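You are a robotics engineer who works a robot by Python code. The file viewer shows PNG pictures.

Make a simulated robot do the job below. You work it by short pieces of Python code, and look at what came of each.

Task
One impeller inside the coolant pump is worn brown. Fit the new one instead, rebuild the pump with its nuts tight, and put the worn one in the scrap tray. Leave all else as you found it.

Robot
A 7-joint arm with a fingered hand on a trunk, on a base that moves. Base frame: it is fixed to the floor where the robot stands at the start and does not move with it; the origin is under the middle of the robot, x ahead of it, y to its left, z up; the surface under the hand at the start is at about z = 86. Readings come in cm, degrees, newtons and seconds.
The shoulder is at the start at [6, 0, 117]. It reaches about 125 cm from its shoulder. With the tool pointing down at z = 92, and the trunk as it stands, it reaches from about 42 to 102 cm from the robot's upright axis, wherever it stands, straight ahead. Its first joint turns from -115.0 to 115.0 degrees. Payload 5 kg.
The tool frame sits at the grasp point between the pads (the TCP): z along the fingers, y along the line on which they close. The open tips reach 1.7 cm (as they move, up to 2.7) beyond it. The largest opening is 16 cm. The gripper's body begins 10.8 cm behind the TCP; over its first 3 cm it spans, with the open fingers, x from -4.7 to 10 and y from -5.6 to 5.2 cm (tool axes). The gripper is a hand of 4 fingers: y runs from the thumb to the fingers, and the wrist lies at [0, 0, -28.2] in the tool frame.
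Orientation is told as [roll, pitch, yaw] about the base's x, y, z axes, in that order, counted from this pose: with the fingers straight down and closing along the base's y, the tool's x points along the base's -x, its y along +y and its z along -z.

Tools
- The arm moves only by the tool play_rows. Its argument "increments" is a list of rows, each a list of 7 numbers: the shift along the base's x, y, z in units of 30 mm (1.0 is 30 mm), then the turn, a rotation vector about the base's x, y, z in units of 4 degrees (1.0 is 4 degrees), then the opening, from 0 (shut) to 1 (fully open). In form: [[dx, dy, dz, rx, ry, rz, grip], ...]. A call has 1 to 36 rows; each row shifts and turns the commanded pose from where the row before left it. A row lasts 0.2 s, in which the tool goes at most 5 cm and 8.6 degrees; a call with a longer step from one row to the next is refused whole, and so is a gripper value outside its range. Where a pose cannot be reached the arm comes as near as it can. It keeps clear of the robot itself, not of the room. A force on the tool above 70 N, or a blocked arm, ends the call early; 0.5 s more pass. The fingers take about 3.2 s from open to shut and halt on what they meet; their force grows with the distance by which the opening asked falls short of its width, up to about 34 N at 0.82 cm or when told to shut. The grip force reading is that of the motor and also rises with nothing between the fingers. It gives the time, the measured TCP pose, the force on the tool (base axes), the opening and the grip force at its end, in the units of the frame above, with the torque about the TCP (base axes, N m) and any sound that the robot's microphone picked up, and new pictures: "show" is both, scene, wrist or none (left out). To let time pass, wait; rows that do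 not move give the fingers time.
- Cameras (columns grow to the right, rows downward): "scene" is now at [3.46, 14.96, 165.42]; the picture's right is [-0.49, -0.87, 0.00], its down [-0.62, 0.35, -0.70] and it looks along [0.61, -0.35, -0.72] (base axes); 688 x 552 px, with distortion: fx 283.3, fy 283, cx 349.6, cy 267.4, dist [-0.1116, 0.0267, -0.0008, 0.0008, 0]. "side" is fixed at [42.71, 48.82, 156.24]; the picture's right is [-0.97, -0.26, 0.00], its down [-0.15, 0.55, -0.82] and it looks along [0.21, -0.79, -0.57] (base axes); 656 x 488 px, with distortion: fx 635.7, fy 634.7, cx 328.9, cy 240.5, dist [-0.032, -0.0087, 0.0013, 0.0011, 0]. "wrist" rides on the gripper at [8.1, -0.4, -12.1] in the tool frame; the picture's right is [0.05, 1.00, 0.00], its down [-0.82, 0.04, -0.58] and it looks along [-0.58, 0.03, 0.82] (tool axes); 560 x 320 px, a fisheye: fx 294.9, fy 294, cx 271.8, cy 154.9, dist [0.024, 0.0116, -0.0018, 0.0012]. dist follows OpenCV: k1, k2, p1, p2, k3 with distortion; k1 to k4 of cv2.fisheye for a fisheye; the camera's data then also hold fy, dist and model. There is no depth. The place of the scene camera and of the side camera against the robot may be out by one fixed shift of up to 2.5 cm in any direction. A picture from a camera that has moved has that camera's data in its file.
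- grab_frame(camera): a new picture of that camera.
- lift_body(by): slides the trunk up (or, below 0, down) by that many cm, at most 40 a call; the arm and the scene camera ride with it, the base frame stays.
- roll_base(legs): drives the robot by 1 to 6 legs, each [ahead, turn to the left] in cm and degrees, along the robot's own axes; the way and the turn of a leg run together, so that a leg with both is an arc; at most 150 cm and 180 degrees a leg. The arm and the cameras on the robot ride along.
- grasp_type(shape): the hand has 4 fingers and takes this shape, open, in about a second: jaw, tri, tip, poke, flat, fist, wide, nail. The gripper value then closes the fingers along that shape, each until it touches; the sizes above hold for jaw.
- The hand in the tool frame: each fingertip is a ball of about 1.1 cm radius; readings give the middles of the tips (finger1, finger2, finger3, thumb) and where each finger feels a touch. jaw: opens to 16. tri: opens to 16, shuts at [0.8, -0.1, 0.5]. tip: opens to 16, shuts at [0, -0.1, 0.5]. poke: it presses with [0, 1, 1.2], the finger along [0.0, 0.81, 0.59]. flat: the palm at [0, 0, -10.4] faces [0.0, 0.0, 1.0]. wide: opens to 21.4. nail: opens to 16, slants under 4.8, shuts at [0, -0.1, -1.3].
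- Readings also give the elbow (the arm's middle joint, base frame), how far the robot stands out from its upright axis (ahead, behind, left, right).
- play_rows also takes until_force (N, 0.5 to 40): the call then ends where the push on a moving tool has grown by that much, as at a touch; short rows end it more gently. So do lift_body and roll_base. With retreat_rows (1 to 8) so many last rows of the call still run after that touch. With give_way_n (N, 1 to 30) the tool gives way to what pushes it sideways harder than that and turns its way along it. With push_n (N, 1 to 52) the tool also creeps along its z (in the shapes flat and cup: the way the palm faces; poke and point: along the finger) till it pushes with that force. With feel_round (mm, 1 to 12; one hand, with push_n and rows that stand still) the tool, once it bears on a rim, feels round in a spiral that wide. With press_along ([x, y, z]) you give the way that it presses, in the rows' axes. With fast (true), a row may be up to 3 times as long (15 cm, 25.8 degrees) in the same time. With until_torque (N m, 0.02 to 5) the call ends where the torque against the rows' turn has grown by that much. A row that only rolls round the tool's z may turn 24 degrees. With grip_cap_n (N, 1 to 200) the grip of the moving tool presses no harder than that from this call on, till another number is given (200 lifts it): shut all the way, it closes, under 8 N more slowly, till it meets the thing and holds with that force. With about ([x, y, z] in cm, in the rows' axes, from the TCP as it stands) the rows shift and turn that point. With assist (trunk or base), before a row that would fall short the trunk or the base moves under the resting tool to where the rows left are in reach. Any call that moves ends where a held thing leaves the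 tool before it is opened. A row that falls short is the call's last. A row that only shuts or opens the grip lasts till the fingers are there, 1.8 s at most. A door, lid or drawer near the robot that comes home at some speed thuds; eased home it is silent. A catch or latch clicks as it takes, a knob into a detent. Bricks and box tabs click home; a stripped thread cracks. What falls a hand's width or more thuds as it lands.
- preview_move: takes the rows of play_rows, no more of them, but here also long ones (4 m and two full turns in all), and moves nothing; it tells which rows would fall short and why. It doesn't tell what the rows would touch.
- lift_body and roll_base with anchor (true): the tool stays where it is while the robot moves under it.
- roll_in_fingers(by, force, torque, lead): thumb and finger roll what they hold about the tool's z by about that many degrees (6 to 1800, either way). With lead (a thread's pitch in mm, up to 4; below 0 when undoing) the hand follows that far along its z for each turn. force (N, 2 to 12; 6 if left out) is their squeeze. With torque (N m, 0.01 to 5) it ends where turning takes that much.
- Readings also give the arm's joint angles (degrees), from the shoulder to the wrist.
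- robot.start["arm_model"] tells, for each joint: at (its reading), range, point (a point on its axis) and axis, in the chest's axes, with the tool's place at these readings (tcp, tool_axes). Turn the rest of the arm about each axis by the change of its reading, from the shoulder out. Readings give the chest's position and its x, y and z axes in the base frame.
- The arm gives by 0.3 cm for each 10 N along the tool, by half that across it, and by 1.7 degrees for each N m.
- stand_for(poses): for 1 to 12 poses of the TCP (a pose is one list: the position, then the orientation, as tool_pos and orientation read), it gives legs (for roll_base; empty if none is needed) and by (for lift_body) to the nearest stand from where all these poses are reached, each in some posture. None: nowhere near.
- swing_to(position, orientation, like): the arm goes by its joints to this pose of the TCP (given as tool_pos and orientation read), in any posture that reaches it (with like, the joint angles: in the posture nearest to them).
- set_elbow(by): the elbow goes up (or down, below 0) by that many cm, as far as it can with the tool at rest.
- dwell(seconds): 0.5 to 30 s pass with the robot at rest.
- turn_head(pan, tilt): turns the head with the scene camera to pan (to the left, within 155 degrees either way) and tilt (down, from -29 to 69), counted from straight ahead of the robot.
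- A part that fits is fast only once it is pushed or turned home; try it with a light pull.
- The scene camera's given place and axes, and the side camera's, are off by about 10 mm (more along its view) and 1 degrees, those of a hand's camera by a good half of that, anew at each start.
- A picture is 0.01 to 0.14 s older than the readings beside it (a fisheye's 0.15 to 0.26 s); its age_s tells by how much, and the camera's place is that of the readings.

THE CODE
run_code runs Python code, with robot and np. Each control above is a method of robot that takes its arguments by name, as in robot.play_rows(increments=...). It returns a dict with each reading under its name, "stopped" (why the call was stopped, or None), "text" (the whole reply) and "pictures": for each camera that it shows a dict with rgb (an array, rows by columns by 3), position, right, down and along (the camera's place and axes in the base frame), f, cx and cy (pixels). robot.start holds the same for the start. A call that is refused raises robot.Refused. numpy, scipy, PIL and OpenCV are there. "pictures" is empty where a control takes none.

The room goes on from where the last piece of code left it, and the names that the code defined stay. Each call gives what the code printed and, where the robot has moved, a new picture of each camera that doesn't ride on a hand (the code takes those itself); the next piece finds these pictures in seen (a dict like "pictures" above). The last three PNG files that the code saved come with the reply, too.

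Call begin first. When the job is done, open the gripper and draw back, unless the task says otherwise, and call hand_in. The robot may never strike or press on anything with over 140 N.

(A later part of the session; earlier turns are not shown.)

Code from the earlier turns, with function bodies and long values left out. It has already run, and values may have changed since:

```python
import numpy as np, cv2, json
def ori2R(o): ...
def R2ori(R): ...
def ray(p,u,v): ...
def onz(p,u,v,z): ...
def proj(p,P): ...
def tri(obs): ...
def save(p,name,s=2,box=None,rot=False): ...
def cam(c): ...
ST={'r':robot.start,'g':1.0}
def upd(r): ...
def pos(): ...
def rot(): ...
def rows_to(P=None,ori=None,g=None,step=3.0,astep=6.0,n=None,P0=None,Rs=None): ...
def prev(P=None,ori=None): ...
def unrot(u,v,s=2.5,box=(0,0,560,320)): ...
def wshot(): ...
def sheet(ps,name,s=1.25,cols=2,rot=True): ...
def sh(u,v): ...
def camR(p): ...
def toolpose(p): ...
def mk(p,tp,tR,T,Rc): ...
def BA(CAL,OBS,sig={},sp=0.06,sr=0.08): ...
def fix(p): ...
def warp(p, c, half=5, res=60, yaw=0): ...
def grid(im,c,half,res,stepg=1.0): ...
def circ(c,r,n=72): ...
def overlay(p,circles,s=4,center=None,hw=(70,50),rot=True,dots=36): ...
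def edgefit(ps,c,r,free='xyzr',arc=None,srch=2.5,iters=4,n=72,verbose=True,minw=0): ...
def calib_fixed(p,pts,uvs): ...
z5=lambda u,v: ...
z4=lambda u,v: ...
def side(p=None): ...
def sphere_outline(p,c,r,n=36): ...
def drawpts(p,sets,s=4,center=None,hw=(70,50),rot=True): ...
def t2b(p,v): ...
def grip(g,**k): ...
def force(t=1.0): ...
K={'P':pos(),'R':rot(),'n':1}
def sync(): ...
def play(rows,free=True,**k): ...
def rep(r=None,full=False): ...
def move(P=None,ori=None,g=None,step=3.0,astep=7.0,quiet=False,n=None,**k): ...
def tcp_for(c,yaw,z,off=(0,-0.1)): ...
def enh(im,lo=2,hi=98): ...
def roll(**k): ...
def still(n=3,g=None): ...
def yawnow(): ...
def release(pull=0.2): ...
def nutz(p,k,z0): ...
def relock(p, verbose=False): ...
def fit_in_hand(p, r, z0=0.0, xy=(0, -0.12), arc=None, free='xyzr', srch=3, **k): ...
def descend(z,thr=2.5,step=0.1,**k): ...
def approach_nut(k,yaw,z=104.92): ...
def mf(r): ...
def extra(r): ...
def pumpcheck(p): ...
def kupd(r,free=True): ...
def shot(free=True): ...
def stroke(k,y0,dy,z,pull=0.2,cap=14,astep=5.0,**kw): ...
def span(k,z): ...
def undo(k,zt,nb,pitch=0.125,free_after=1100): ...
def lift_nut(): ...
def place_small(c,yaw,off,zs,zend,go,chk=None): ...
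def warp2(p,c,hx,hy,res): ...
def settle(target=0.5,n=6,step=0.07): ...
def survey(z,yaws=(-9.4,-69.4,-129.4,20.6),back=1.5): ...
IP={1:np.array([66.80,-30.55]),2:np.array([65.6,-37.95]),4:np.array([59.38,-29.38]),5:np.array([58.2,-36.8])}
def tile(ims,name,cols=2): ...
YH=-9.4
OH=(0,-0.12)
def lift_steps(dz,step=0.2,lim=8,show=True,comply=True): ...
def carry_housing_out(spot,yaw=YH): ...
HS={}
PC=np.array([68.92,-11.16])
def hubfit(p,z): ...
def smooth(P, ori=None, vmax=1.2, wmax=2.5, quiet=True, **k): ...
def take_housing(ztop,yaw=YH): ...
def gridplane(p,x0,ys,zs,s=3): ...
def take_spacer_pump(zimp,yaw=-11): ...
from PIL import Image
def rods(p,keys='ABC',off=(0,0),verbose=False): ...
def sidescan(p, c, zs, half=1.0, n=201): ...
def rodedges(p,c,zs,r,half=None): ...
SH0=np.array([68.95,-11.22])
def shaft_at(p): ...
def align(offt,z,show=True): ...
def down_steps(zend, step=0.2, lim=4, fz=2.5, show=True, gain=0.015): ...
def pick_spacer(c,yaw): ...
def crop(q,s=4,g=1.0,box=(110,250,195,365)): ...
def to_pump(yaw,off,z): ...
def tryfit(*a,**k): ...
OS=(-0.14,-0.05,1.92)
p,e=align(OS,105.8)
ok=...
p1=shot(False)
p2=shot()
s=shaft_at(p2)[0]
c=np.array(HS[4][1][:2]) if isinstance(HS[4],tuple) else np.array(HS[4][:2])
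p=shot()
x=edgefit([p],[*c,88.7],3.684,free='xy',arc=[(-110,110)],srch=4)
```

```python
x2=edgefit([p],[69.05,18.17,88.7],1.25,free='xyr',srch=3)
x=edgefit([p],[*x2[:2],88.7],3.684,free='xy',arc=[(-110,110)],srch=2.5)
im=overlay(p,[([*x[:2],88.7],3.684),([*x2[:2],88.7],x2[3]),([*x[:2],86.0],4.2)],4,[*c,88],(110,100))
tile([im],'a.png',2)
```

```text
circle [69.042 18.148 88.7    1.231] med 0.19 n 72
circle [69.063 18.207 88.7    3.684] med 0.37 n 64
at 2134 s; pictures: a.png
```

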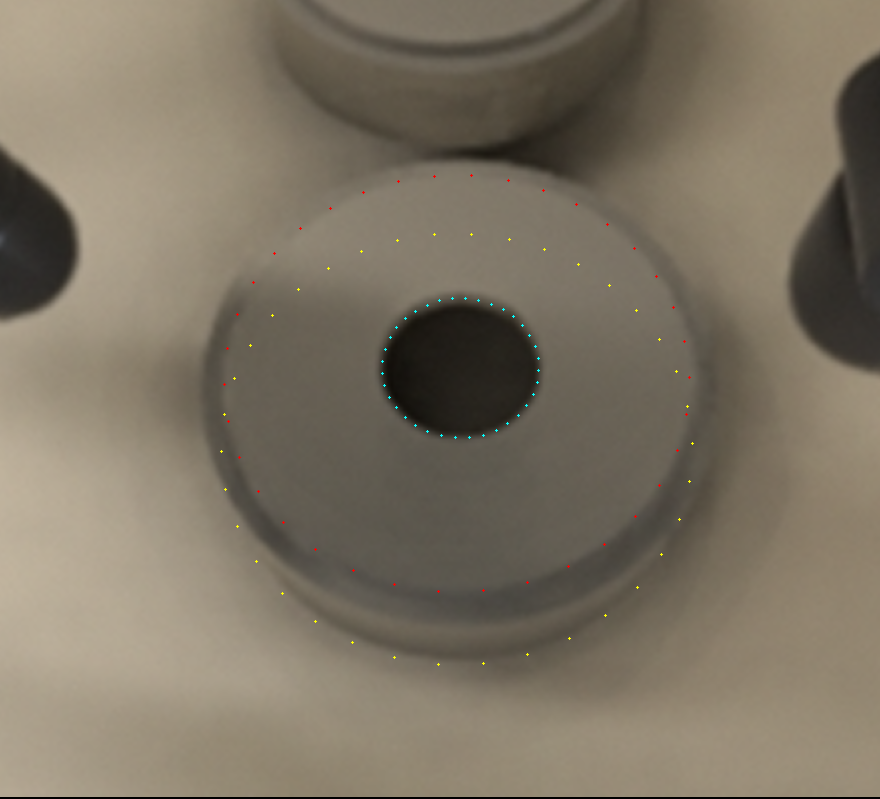

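```python
def pick_housing(c):
    r=move(tcp_for(c,YH,88.6,(0,-0.15)),[0,0,YH],step=0.5,quiet=True,until_force=4); assert not extra(r)
    r=move(tcp_for(c,YH,88.12,(0,-0.15)),[0,0,YH],step=0.15,until_force=3)
    r=grip(0.0,grip_cap_n=16); rep(r); print(r['fingertips'])
    p1=shot(False)
    r=move(K['P']+[0,0,1.0],None,step=0.2,quiet=True,free=False); print(force())
    r=move(K['P']+[0,0,5.0],None,step=0.8,quiet=True); p2=shot(); rep()
    for q in (p1,p2): print(tryfit(q,1.23,-0.6,(0,-0.15),free='xy'),tryfit(q,3.684,-0.6,(0,-0.15),free='xy',arc=[(-70,70)],srch=2.5))
    return p1,p2
ph=pick_housing([69.03,18.16])
tile([crop(q,3,1,(40,280,130,430)) for q in ph],'a.png',2)
```

```text
t 2137.3 pos [69.03, 18.43, 88.26] ori [0.1, -0.1, -9.3] F [-0.6, -0.1, -0.6] M [-0.02, -0.02, 0.01] gap 9.64 gf 0.0  
t 2139.6 pos [69.02, 18.42, 88.26] ori [0.0, -0.1, -9.3] F [-0.46, -0.21, 0.14] M [-0.02, 0.0, -0.02] gap 7.74 gf 15.9 ('touch', [None, [-0.03, 4.02, 0.62], None, [-0.18, -4.42, 0.44]]) 
[[2.96, 10.02, 0.29], [0.06, 4.76, 0.6], [-3.02, 9.99, 0.28], [0.03, -5.36, 0.37]]
[-0.31 -0.08 -2.81]
t 2145.8 pos [68.94, 18.35, 93.97] ori [0.0, 0.0, -9.2] F [-0.12, 0.0, -2.81] M [0.03, -0.03, 0.0] gap 7.74 gf 15.6 ('touch', [None, [-0.08, 4.03, 0.5], None, [-0.19, -4.36, 0.38]]) 
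[ 0.09 -0.24 -0.6   1.23] [ 0.02 -0.21 -0.6   3.68]
[ 0.13 -0.24 -0.6   1.23] [ 0.03 -0.2  -0.6   3.68]
at 2146 s; pictures: scene, side, a.png
```

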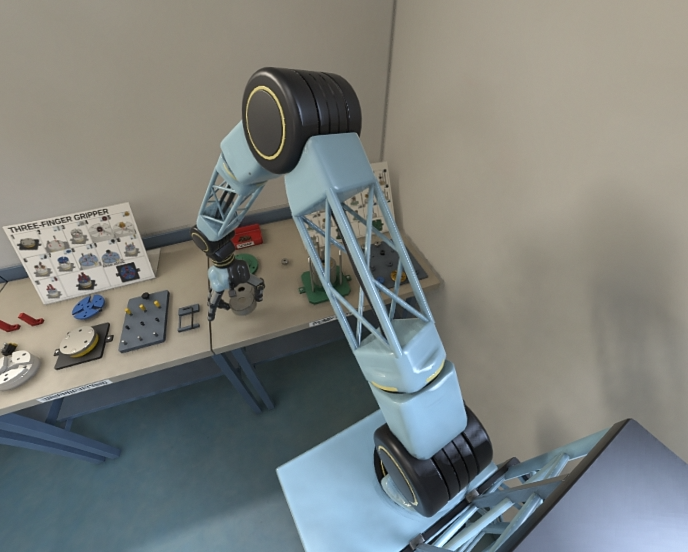

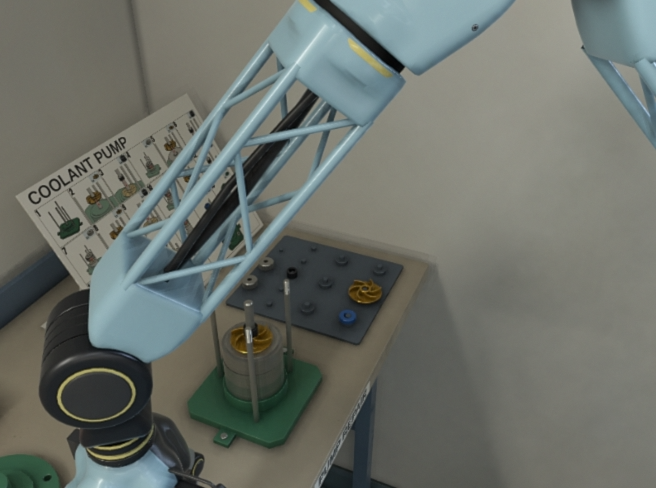

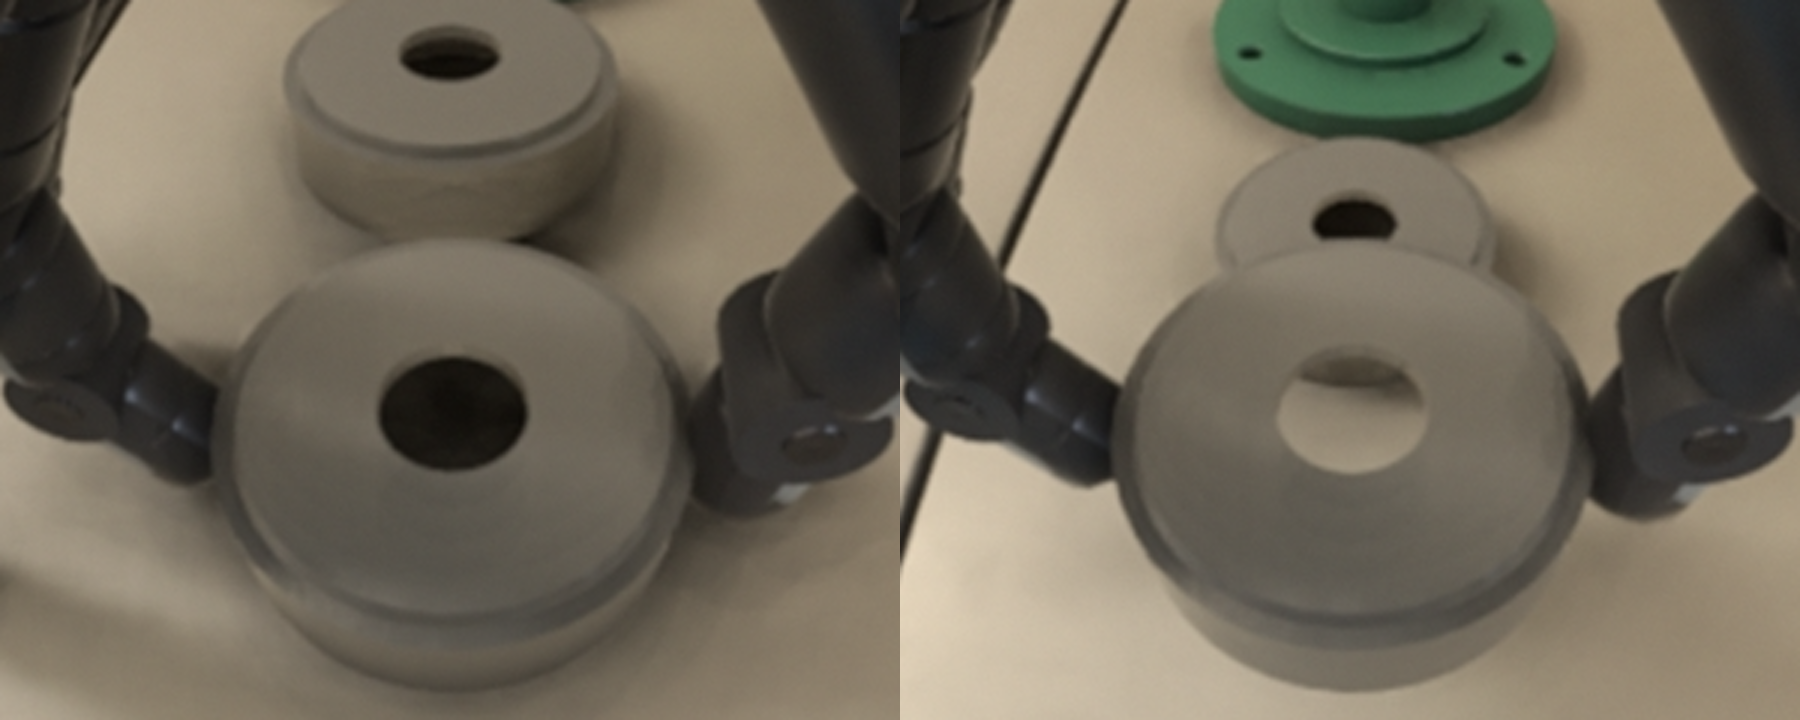

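```python
OHH=(0.04,-0.22,2.1)
move([K['P'][0],K['P'][1],110.5],None,step=1.5,quiet=True)
smooth(tcp_for(PC,YH,110.5,OHH[:2]),[0,0,YH],vmax=1.5)
move(tcp_for(PC,YH,107.2,OHH[:2]),[0,0,YH],step=0.8,quiet=True)
p,e=align(OHH,107)
print(tryfit(p,3.684,-0.6,(0,-0.15),free='xy',arc=[(-70,70)],srch=2.5))
r=move(K['P']+[0.7*e[0],0.7*e[1]-0.06,0],None,quiet=True)
r=move([K['P'][0],K['P'][1],104.0],None,step=0.5,until_force=4,free=False)
p2,e=align(OHH,104)
tile([crop(q,3,1,(40,300,120,440)) for q in (p,p2)],'a.png',2)
```

```text
shaft [ 68.92 -11.24] part [ 68.89 -11.17 105.09] err [ 0.04 -0.07] d [[-0.03, -0.02], [-0.03, -0.02]] K [ 69.   -10.98 107.25]
[ 0.01 -0.21 -0.6   3.68]
t 2159.1 pos [69.11, -11.13, 103.9] ori [0.0, 0.0, -9.7] F [0.4, -0.6, -2.5] M [0.0, 0.01, -0.02] gap 7.74 gf 15.9 ('touch', [None, [0.0, 3.93, 0.57], None, [-0.19, -4.38, 0.39]]) 
shaft [ 68.95 -11.23] part [ 68.98 -11.33 101.86] err [-0.04  0.09] d [[-0.05, -0.06], [0.04, 0.03]] K [ 69.05 -11.13 104.  ]
at 2160 s; pictures: scene, side, a.png
```

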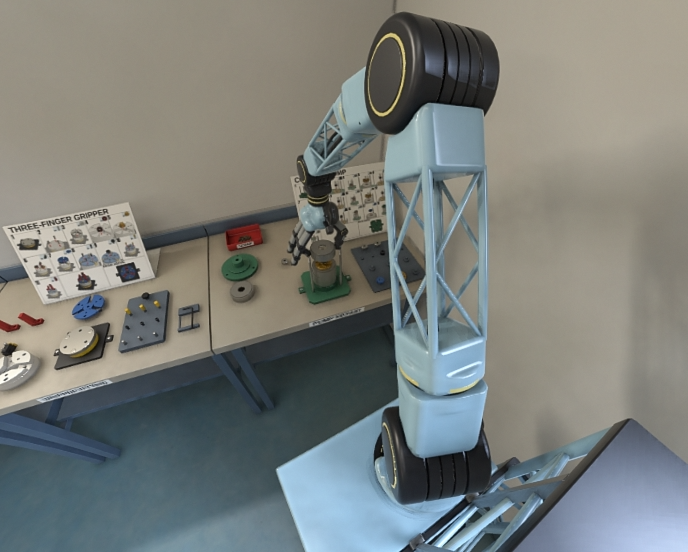

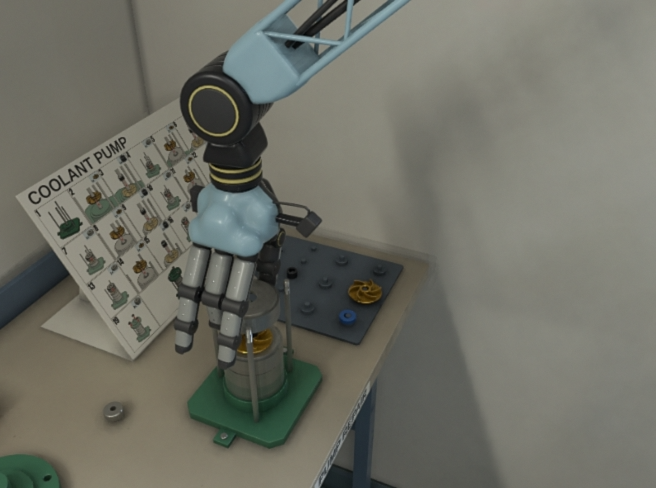

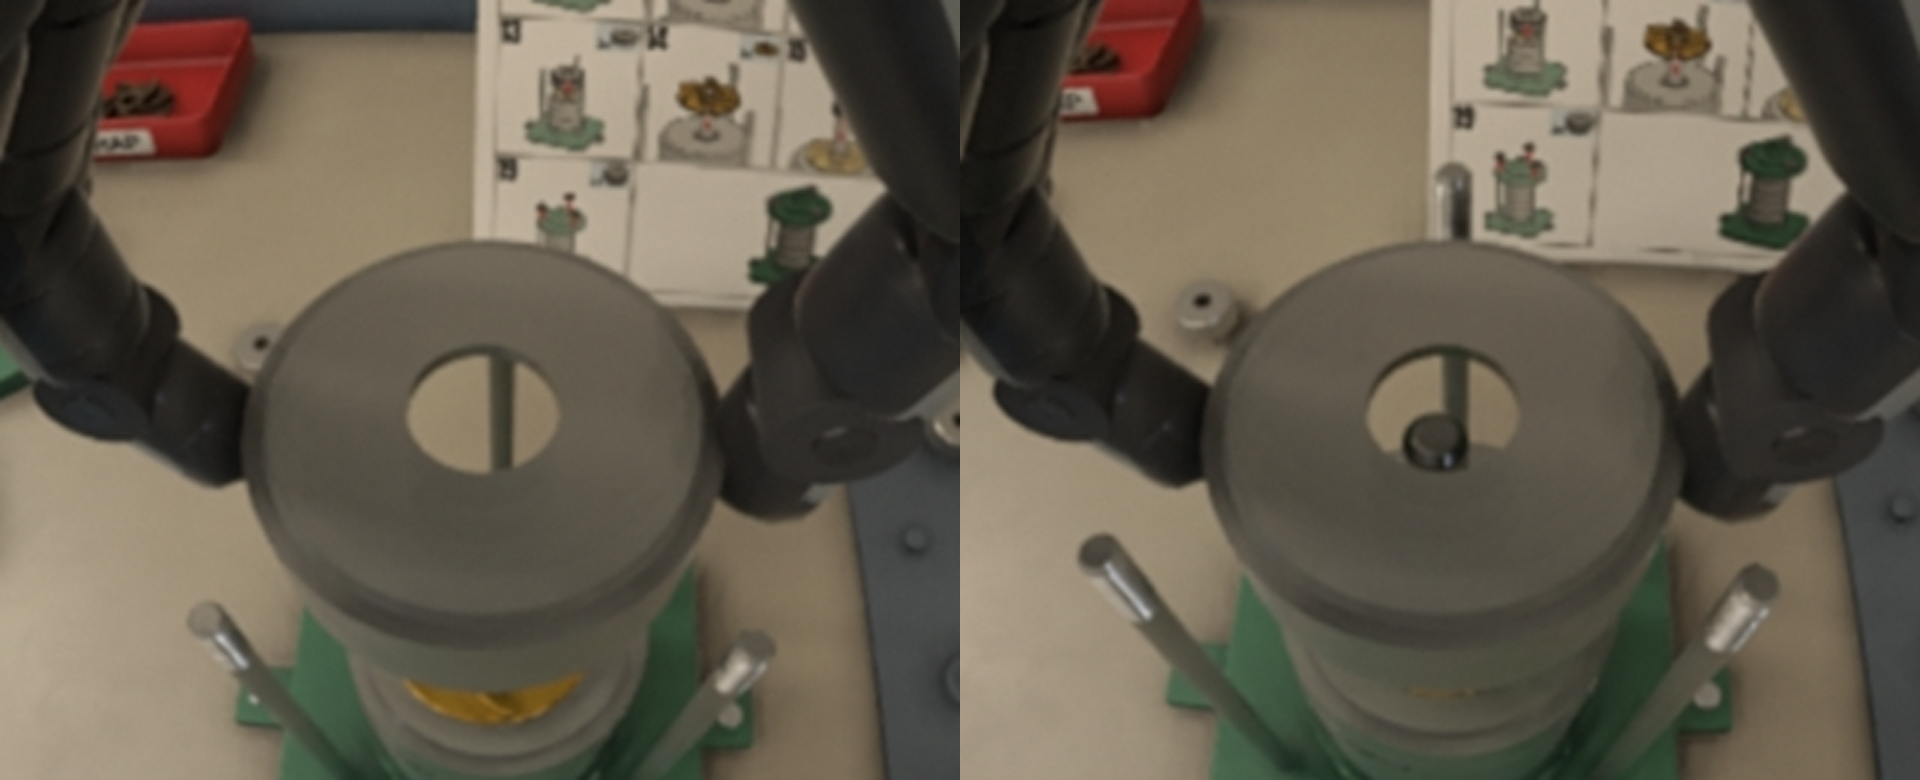

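```python
r=move([K['P'][0]-0.02,K['P'][1],99.9],None,step=0.5,until_force=3,free=False)
p1=shot(False)
ok=down_steps(98.4,step=0.12,fz=0.5,lim=5)
rep(); p2=shot(False)
for q in (p1,p2):
    print(tryfit(q,3.684,-0.6,(0,-0.2),free='xy',arc=[(-70,70)],srch=2.5), edgefit([q],[*SH0,103.44],0.578,free='xy',srch=4,verbose=False).round(2),np.ravel(t2b(q,np.array([0.03,-0.21,-0.6]))).round(2))
tile([crop(q,3,1,(40,320,120,440)) for q in (p1,p2)],'a.png',2)
```

```text
t 2162.2 pos [69.12, -10.97, 99.76] ori [0.1, 0.0, -9.7] F [0.2, 0.3, -2.9] M [0.03, 0.0, -0.01] gap 7.74 gf 15.7 ('touch', [None, [0.05, 3.95, 0.64], None, [-0.23, -4.48, 0.36]]) 
   [69.04, -11.07, 99.72] [-0.4   0.01 -3.13] 7.74 [[0.0, 4.0, 0.47], [-0.18, -4.47, 0.42]] 
   [69.03, -11.04, 99.61] [ 0.09  0.01 -2.55] 7.74 [[0.0, 3.94, 0.61], [-0.23, -4.37, 0.44]] 
   [69.02, -11.05, 99.41] [-0.07  0.71 -2.93] 7.74 [[0.01, 3.88, 0.56], [-0.22, -4.4, 0.36]] 
   [69.15, -10.95, 99.22] [-0.06  0.44 -2.79] 7.74 [[-0.02, 3.97, 0.59], [-0.21, -4.43, 0.4]] 
   [69.09, -10.97, 99.23] [ 0.07 -0.46 -2.82] 7.74 [[0.01, 4.02, 0.59], [-0.26, -4.42, 0.38]] 
   [69.07, -11.06, 99.07] [-0.2   0.27 -2.73] 7.74 [[-0.06, 3.96, 0.58], [-0.2, -4.38, 0.39]] 
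   [68.97, -11.0, 99.0] [-0.21 -0.14 -2.61] 7.74 [[0.02, 4.07, 0.65], [-0.13, -4.42, 0.37]] 
   [68.94, -10.97, 98.95] [ 0.24 -0.24 -2.1 ] 7.74 [[-0.07, 4.04, 0.61], [-0.13, -4.44, 0.4]] 
   [68.94, -10.97, 98.94] [-0.64 -0.1  -0.06] 7.73 [[0.03, 3.98, 0.58], [-0.2, -4.39, 0.37]] 
   [68.94, -10.97, 98.92] [-0.19  0.03  2.95] 7.73 [[-0.02, 4.02, 0.64], [-0.13, -4.42, 0.43]] 
t 2175.2 pos [68.94, -10.97, 98.92] ori [0.0, -0.1, -9.7] F [-0.19, 0.03, 2.95] M [-0.03, 0.01, 0.01] gap 7.73 gf 15.7 ('touch', [None, [-0.02, 4.02, 0.64], None, [-0.13, -4.42, 0.43]]) 
[ 0.01 -0.21 -0.6   3.68] [ 68.95 -11.16 103.44   0.58] [ 69.02 -11.16 100.38]
[ 0.   -0.21 -0.6   3.68] [ 68.93 -11.13 103.44   0.58] [ 68.92 -11.18  99.46]
at 2176 s; pictures: scene, side, a.png
```

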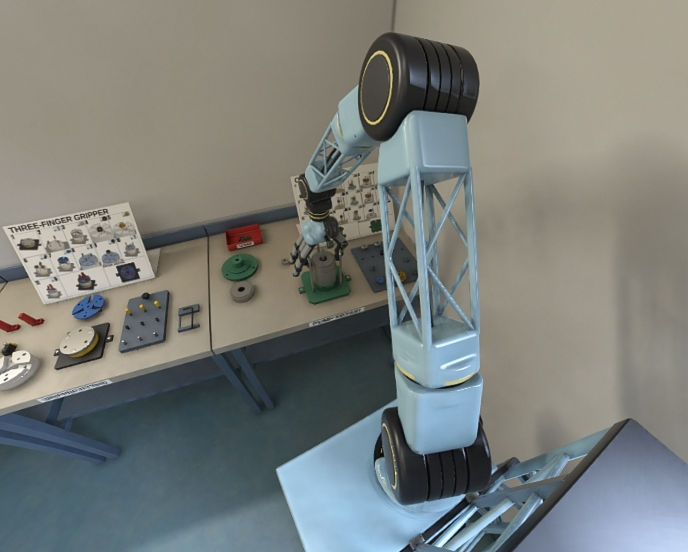

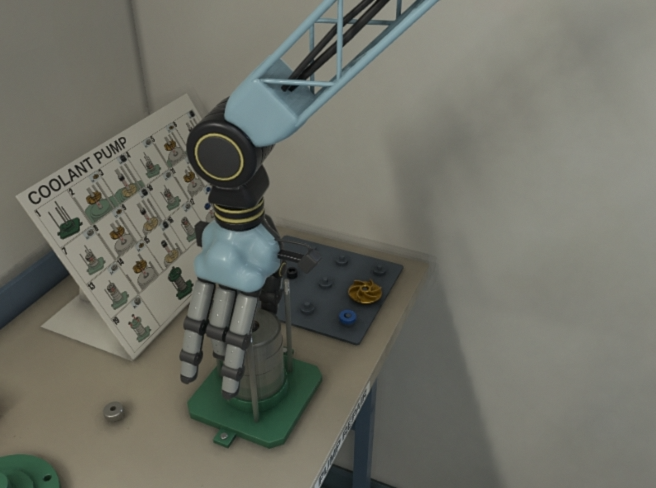

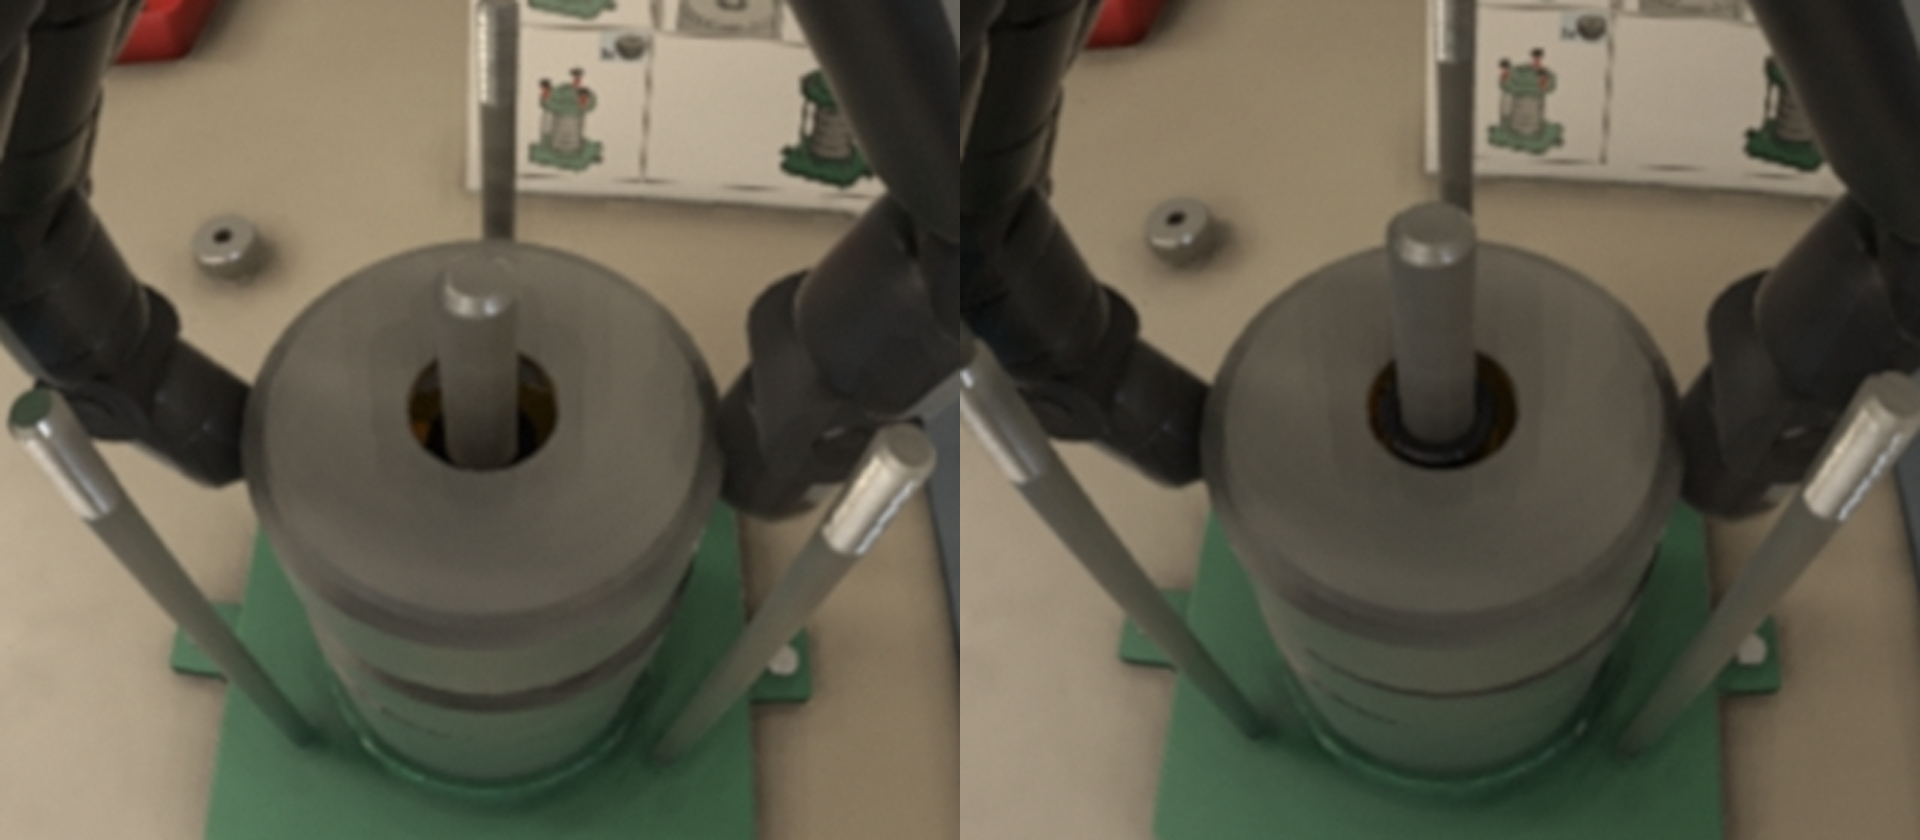

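```python
for i in range(2):
    r=play([[0,0,-0.1/3,0,0,0,0]]+still(4),free=False); print(r['tool_pos'],mf(r),r['moment'])
pA=shot(False)
r=play([[0,0,0.27/3,0,0,0,0]]+still(4),free=False); print(r['tool_pos'],mf(r))
r=grip(9.7/16); rep(r); sync()
pB=shot(False)
r=move([K['P'][0],K['P'][1],107],None,step=0.8,until_force=4,quiet=True)
p2=shot(); s=shaft_at(p2)[0]; print(s)
x=edgefit([p2],[*s,99.35],3.69,free='xy',arc=[(-110,110)],srch=2.5); x2=edgefit([p2],[*s,99.35],1.23,free='xy',srch=2.5)
x3=edgefit([p2],[*s,99.35],3.69,free='xyz',srch=2.5)
sd=side()
tile([crop(pA,3,1,(40,320,120,440)),overlay(p2,[([*s,99.35],3.69),([*s,99.38],0.95)],4,[*PC,98.5],(120,105)),np.array(Image.fromarray(sd['rgb'][290:440,180:330]).resize((900,900),Image.BICUBIC))],'a.png',2)
```

```text
[68.94, -10.97, 98.9] [-0.64, -0.18, 5.21] [0.02, -0.06, 0.03]
[69.06, -11.02, 98.73] [-0.7, 0.1, 7.53] [-0.01, 0.03, -0.01]
[69.06, -11.01, 98.76] [-0.29, 0.08, 3.02]
t 2183.1 pos [69.06, -11.01, 98.78] ori [0.0, -0.1, -9.7] F [-0.36, 0.19, 0.02] M [-0.01, -0.03, 0.01] gap 9.84 gf 0.0  
[ 69.00236812 -11.17349799]
circle [ 69.098 -11.254  99.35    3.69 ] med 0.2 n 71
circle [ 69.044 -11.231  99.35    1.23 ] med 0.24 n 70
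circle [ 69.107 -11.256  99.302   3.69 ] med 0.19 n 51
at 2189 s; pictures: scene, side, a.png
```

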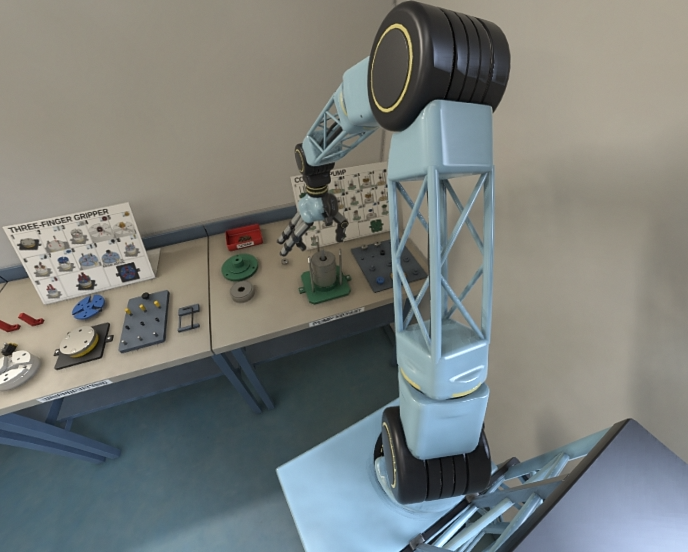

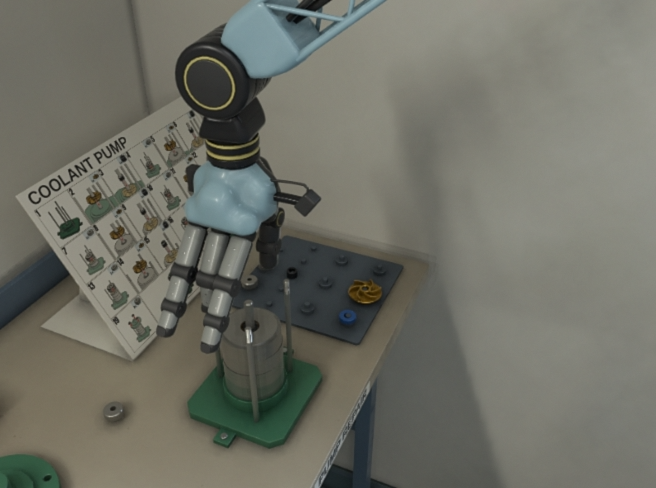

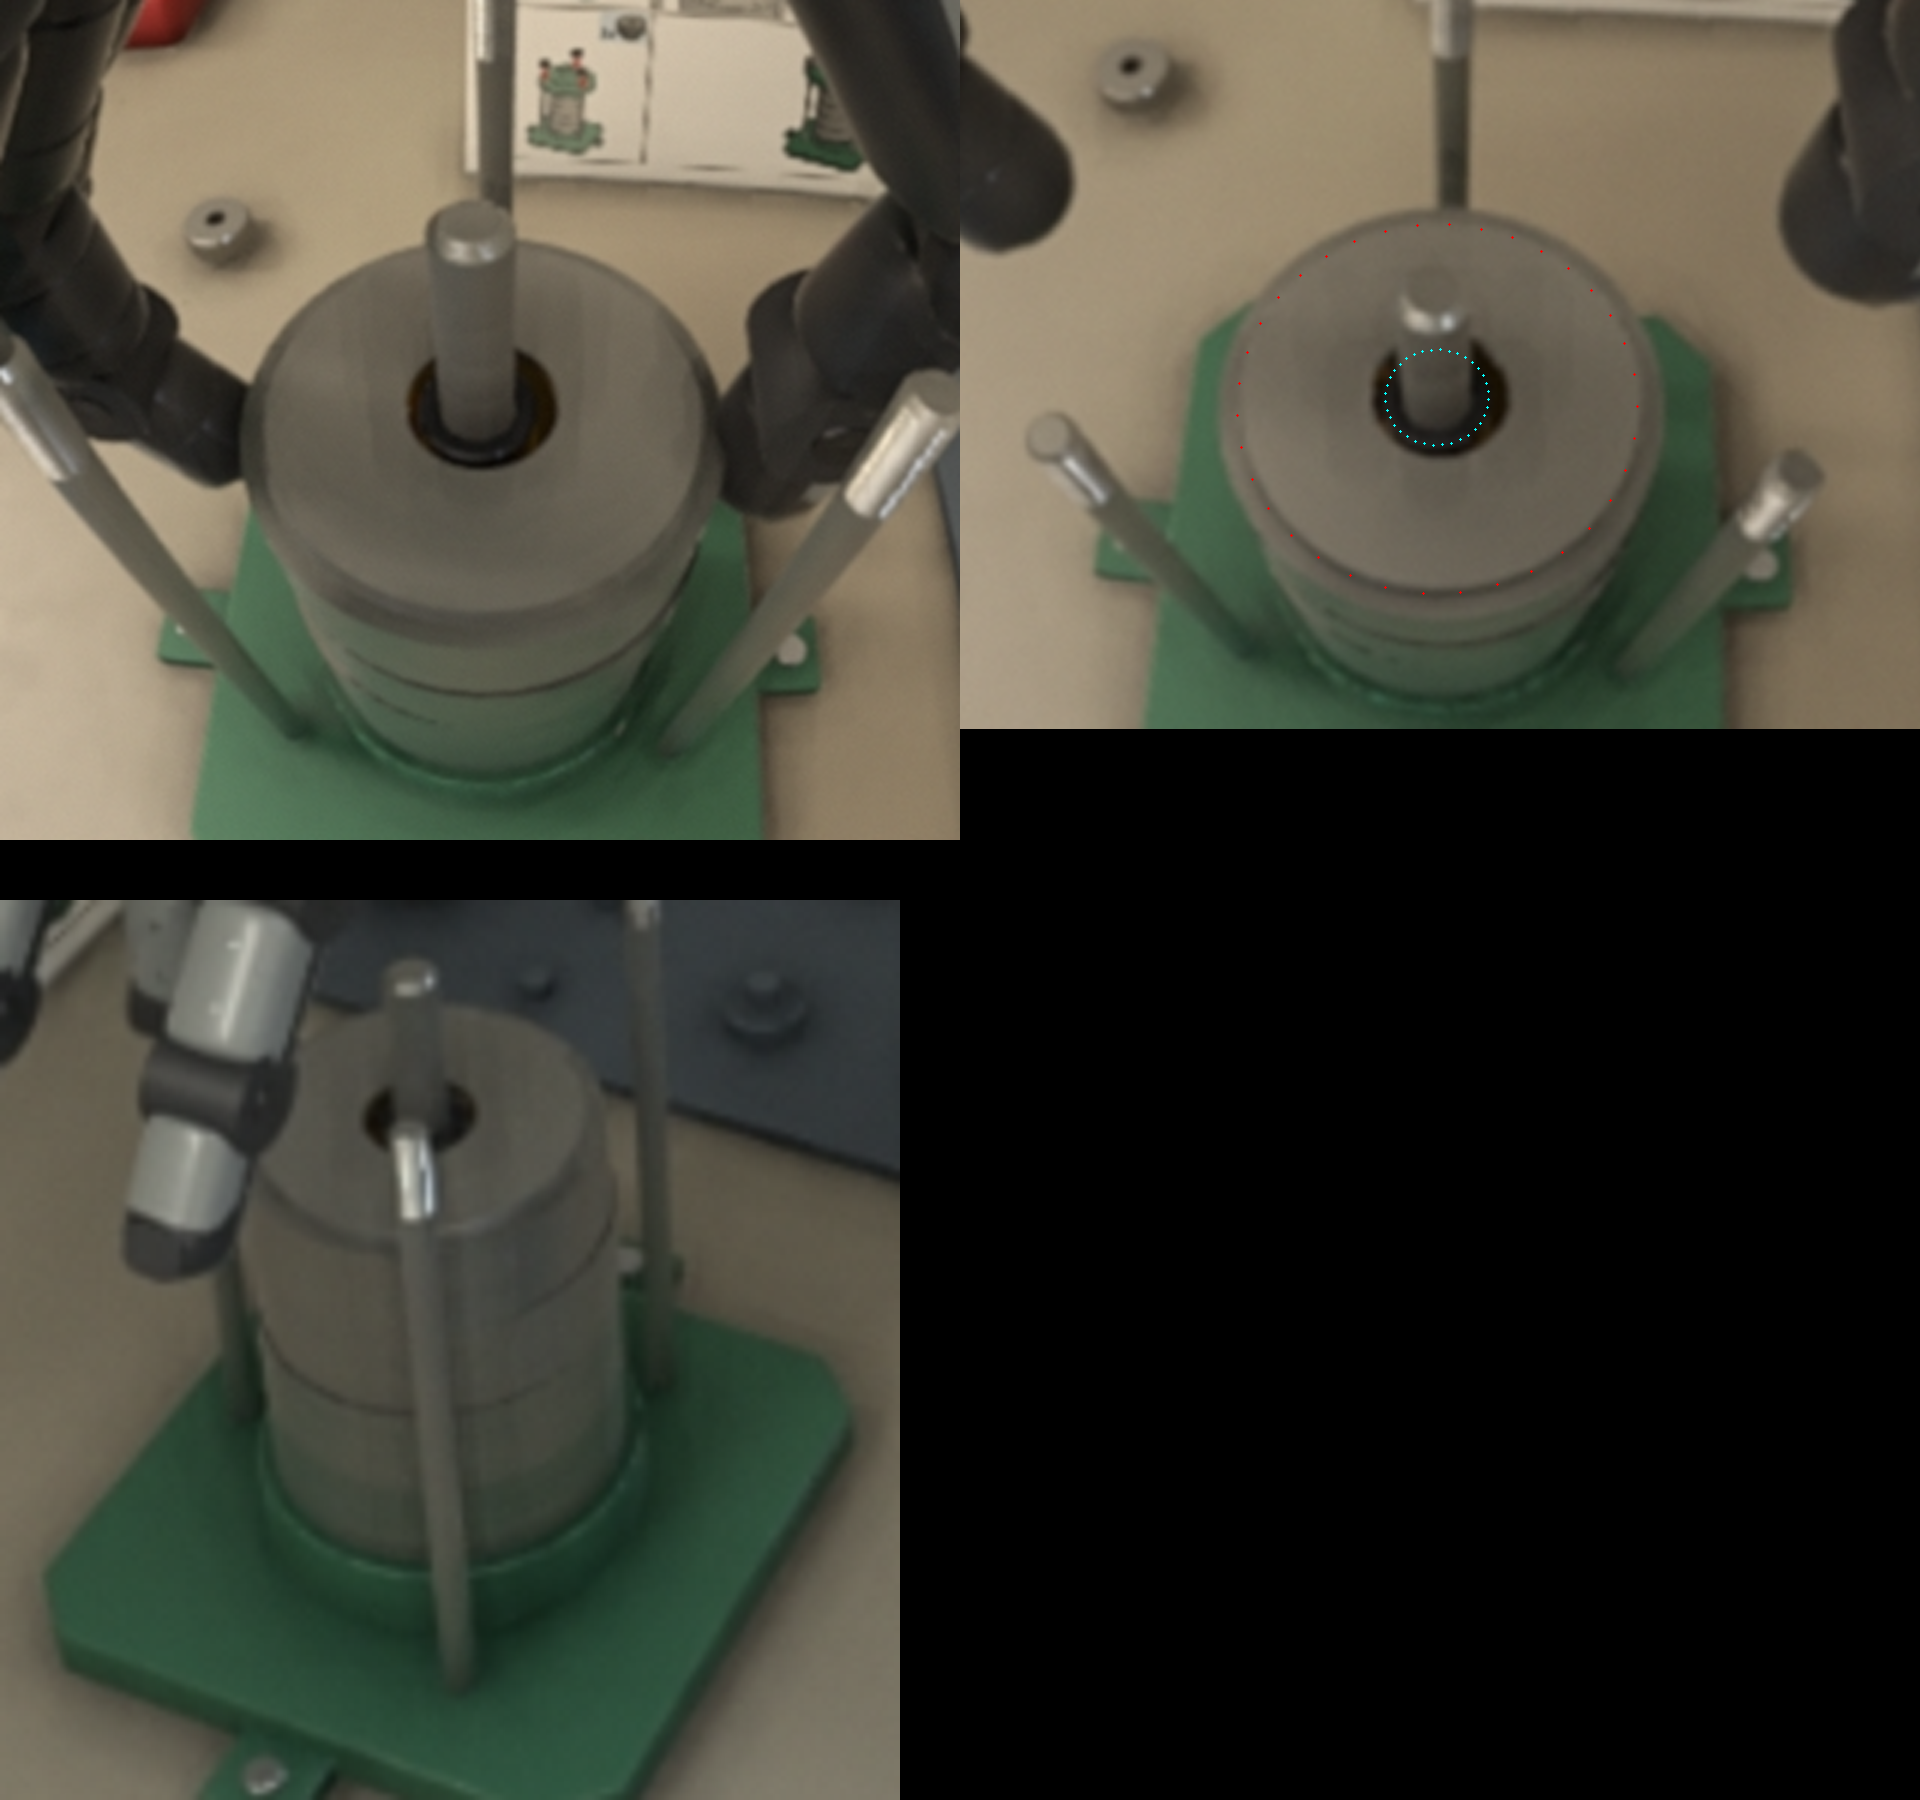

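```python
move([K['P'][0],K['P'][1],110],None,quiet=True); grip(6.9/16)
smooth(tcp_for(IP[5],42,110,OH),[0,0,42],vmax=2.0,wmax=4)
smooth(tcp_for(IP[5],42,92,OH),[0,0,42],vmax=1.5)
p=shot(); rep()
a=edgefit([p],[*IP[5],88.27],0.61,free='xy',srch=3)
b=edgefit([p],[*IP[5],87.35],2.9,free='xy',arc=[(-80,80)],srch=3)
tile([overlay(p,[([*a[:2],88.27],0.61),([*b[:2],87.35],2.9)],4,[*IP[5],88],(180,110))],'a.png',2)
```

```text
t 2201.7 pos [58.05, -36.82, 92.0] ori [-0.3, 0.4, 42.3] F [-0.14, -0.46, 0.36] M [0.0, -0.02, -0.03] gap 6.91 gf 0.0  
circle [ 58.092 -36.807  88.27    0.61 ] med 0.28 n 72
circle [ 58.13  -36.799  87.35    2.9  ] med 0.1 n 72
at 2202 s; pictures: scene, side, a.png
```

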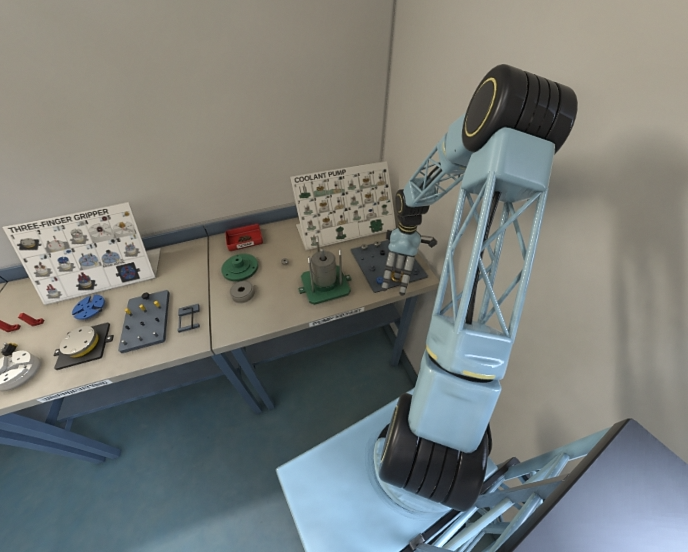

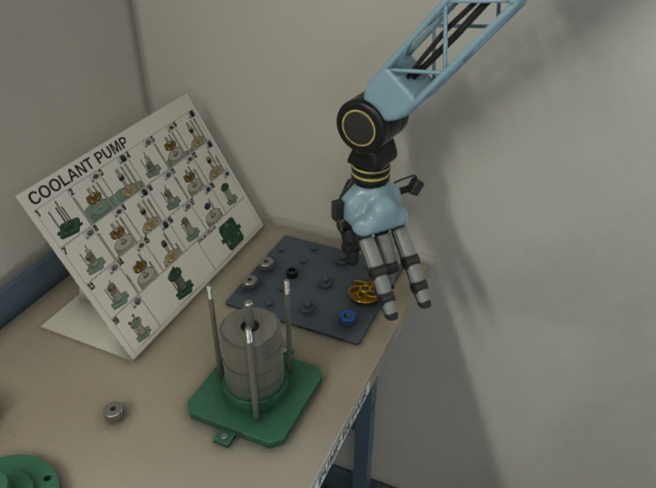

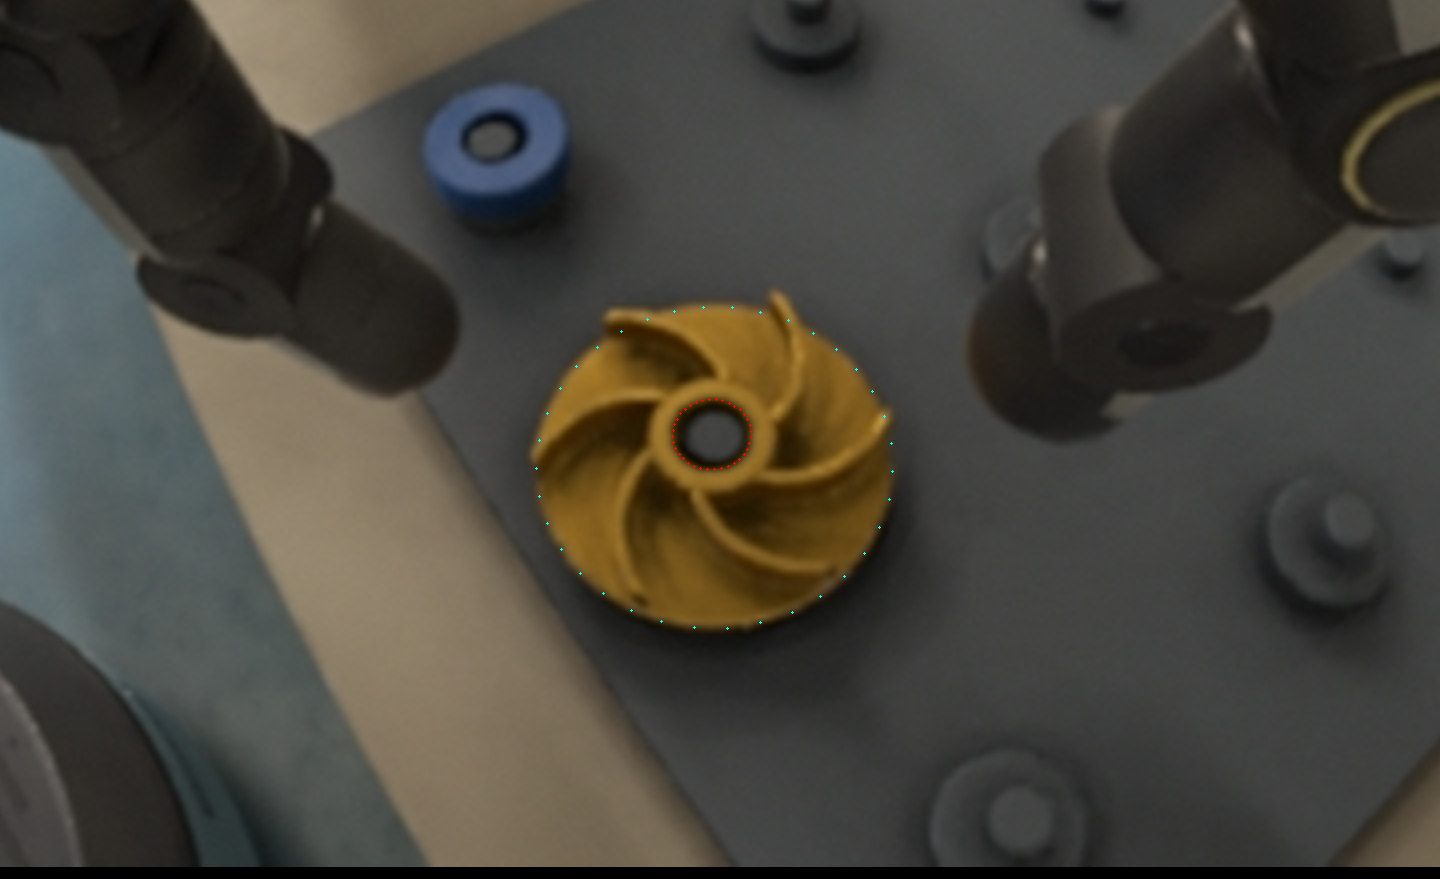

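```python
cN=np.array([58.12,-36.80]); yw=42
r=move(tcp_for(cN,yw,89.4,(0,-0.07)),[0,0,yw],step=0.5,quiet=True,until_force=4)
r=move(tcp_for(cN,yw,89.0,(0,-0.07)),[0,0,yw],step=0.2,quiet=True,until_force=4)
r,F=descend(88.35,thr=2.0,step=0.07)
p0=shot(False); print(tryfit(p0,2.9,p0['tp2'][2]-87.35,free='xy',arc=[(-70,70)]))
play([[0,0,0.06/3,0,0,0,ST['g']]],free=False)
r=grip(0.0,grip_cap_n=9); rep(r); print(r['fingertips'])
p1=shot(False)
ok=lift_steps(1.2,step=0.3,lim=5)
if ok: move(K['P']+[0,0,4],None,step=0.8,quiet=True)
p2=shot(False); rep()
for q in (p1,p2): print(tryfit(q,2.9,1.2,free='xy',arc=[(-70,70)]), tryfit(q,0.61,0.27,free='xy',srch=2))
tile([crop(q,3.5,1,(60,280,150,420)) for q in (p1,p2)],'a.png',2)
```

```text
t 2206.8 pos [58.01, -36.73, 88.45] ori [0.0, 0.0, 41.9] F [-0.5, 0.0, 1.1] M [0.05, 0.06, 0.01] gap 6.92 gf 0.0 ('touch', [None, [-0.49, 4.53, 1.94], None, None]) stopped in row 11: the force on the tool changed by as much as was asked; the commanded pose now lies on the row's line, as far along as the tool got
  at [58.01, -36.74, 88.45] F [-0.21 -0.02  0.6 ] touch [None, [-0.55, 4.49, 1.87], None, None]
[-0.08 -0.12  1.13  2.9 ]
t 2211.4 pos [58.08, -36.79, 88.48] ori [-0.1, 0.0, 41.9] F [-0.14, 0.11, 0.04] M [0.04, -0.02, 0.01] gap 5.06 gf 8.4 ('touch', [None, [-0.02, 2.68, 0.64], None, [-0.01, -2.89, 0.45]]) 
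[[3.04, 10.15, 0.23], [0.02, 3.57, 0.59], [-2.93, 9.77, 0.36], [0.08, -3.9, 0.44]]
   [58.07, -36.78, 88.95] [ 0.37  0.04 -0.57] 5.06 [[0.03, 2.72, 0.58], [-0.02, -2.93, 0.45]] 
   [57.93, -36.75, 89.18] [-0.18  0.05 -0.99] 5.06 [[-0.01, 2.67, 0.56], [-0.03, -2.84, 0.39]] 
   [58.03, -36.7, 89.38] [ 0.13  0.09 -0.32] 5.06 [[0.01, 2.69, 0.62], [0.03, -2.96, 0.44]] 
   [58.1, -36.73, 89.72] [-0.18  0.29 -1.03] 5.06 [[0.0, 2.8, 0.66], [0.01, -2.9, 0.44]] 
t 2219.6 pos [57.97, -36.68, 93.61] ori [-0.1, 0.0, 41.9] F [-0.01, 0.13, -0.72] M [-0.01, 0.02, 0.0] gap 5.06 gf 9.0 ('touch', [None, [0.0, 2.72, 0.61], None, [0.06, -2.84, 0.38]]) 
[-0.09 -0.14  1.2   2.9 ] [-0.03 -0.13  0.27  0.61]
[-0.1  -0.13  1.2   2.9 ] [-0.02 -0.12  0.27  0.61]
at 2220 s; pictures: scene, side, a.png
```

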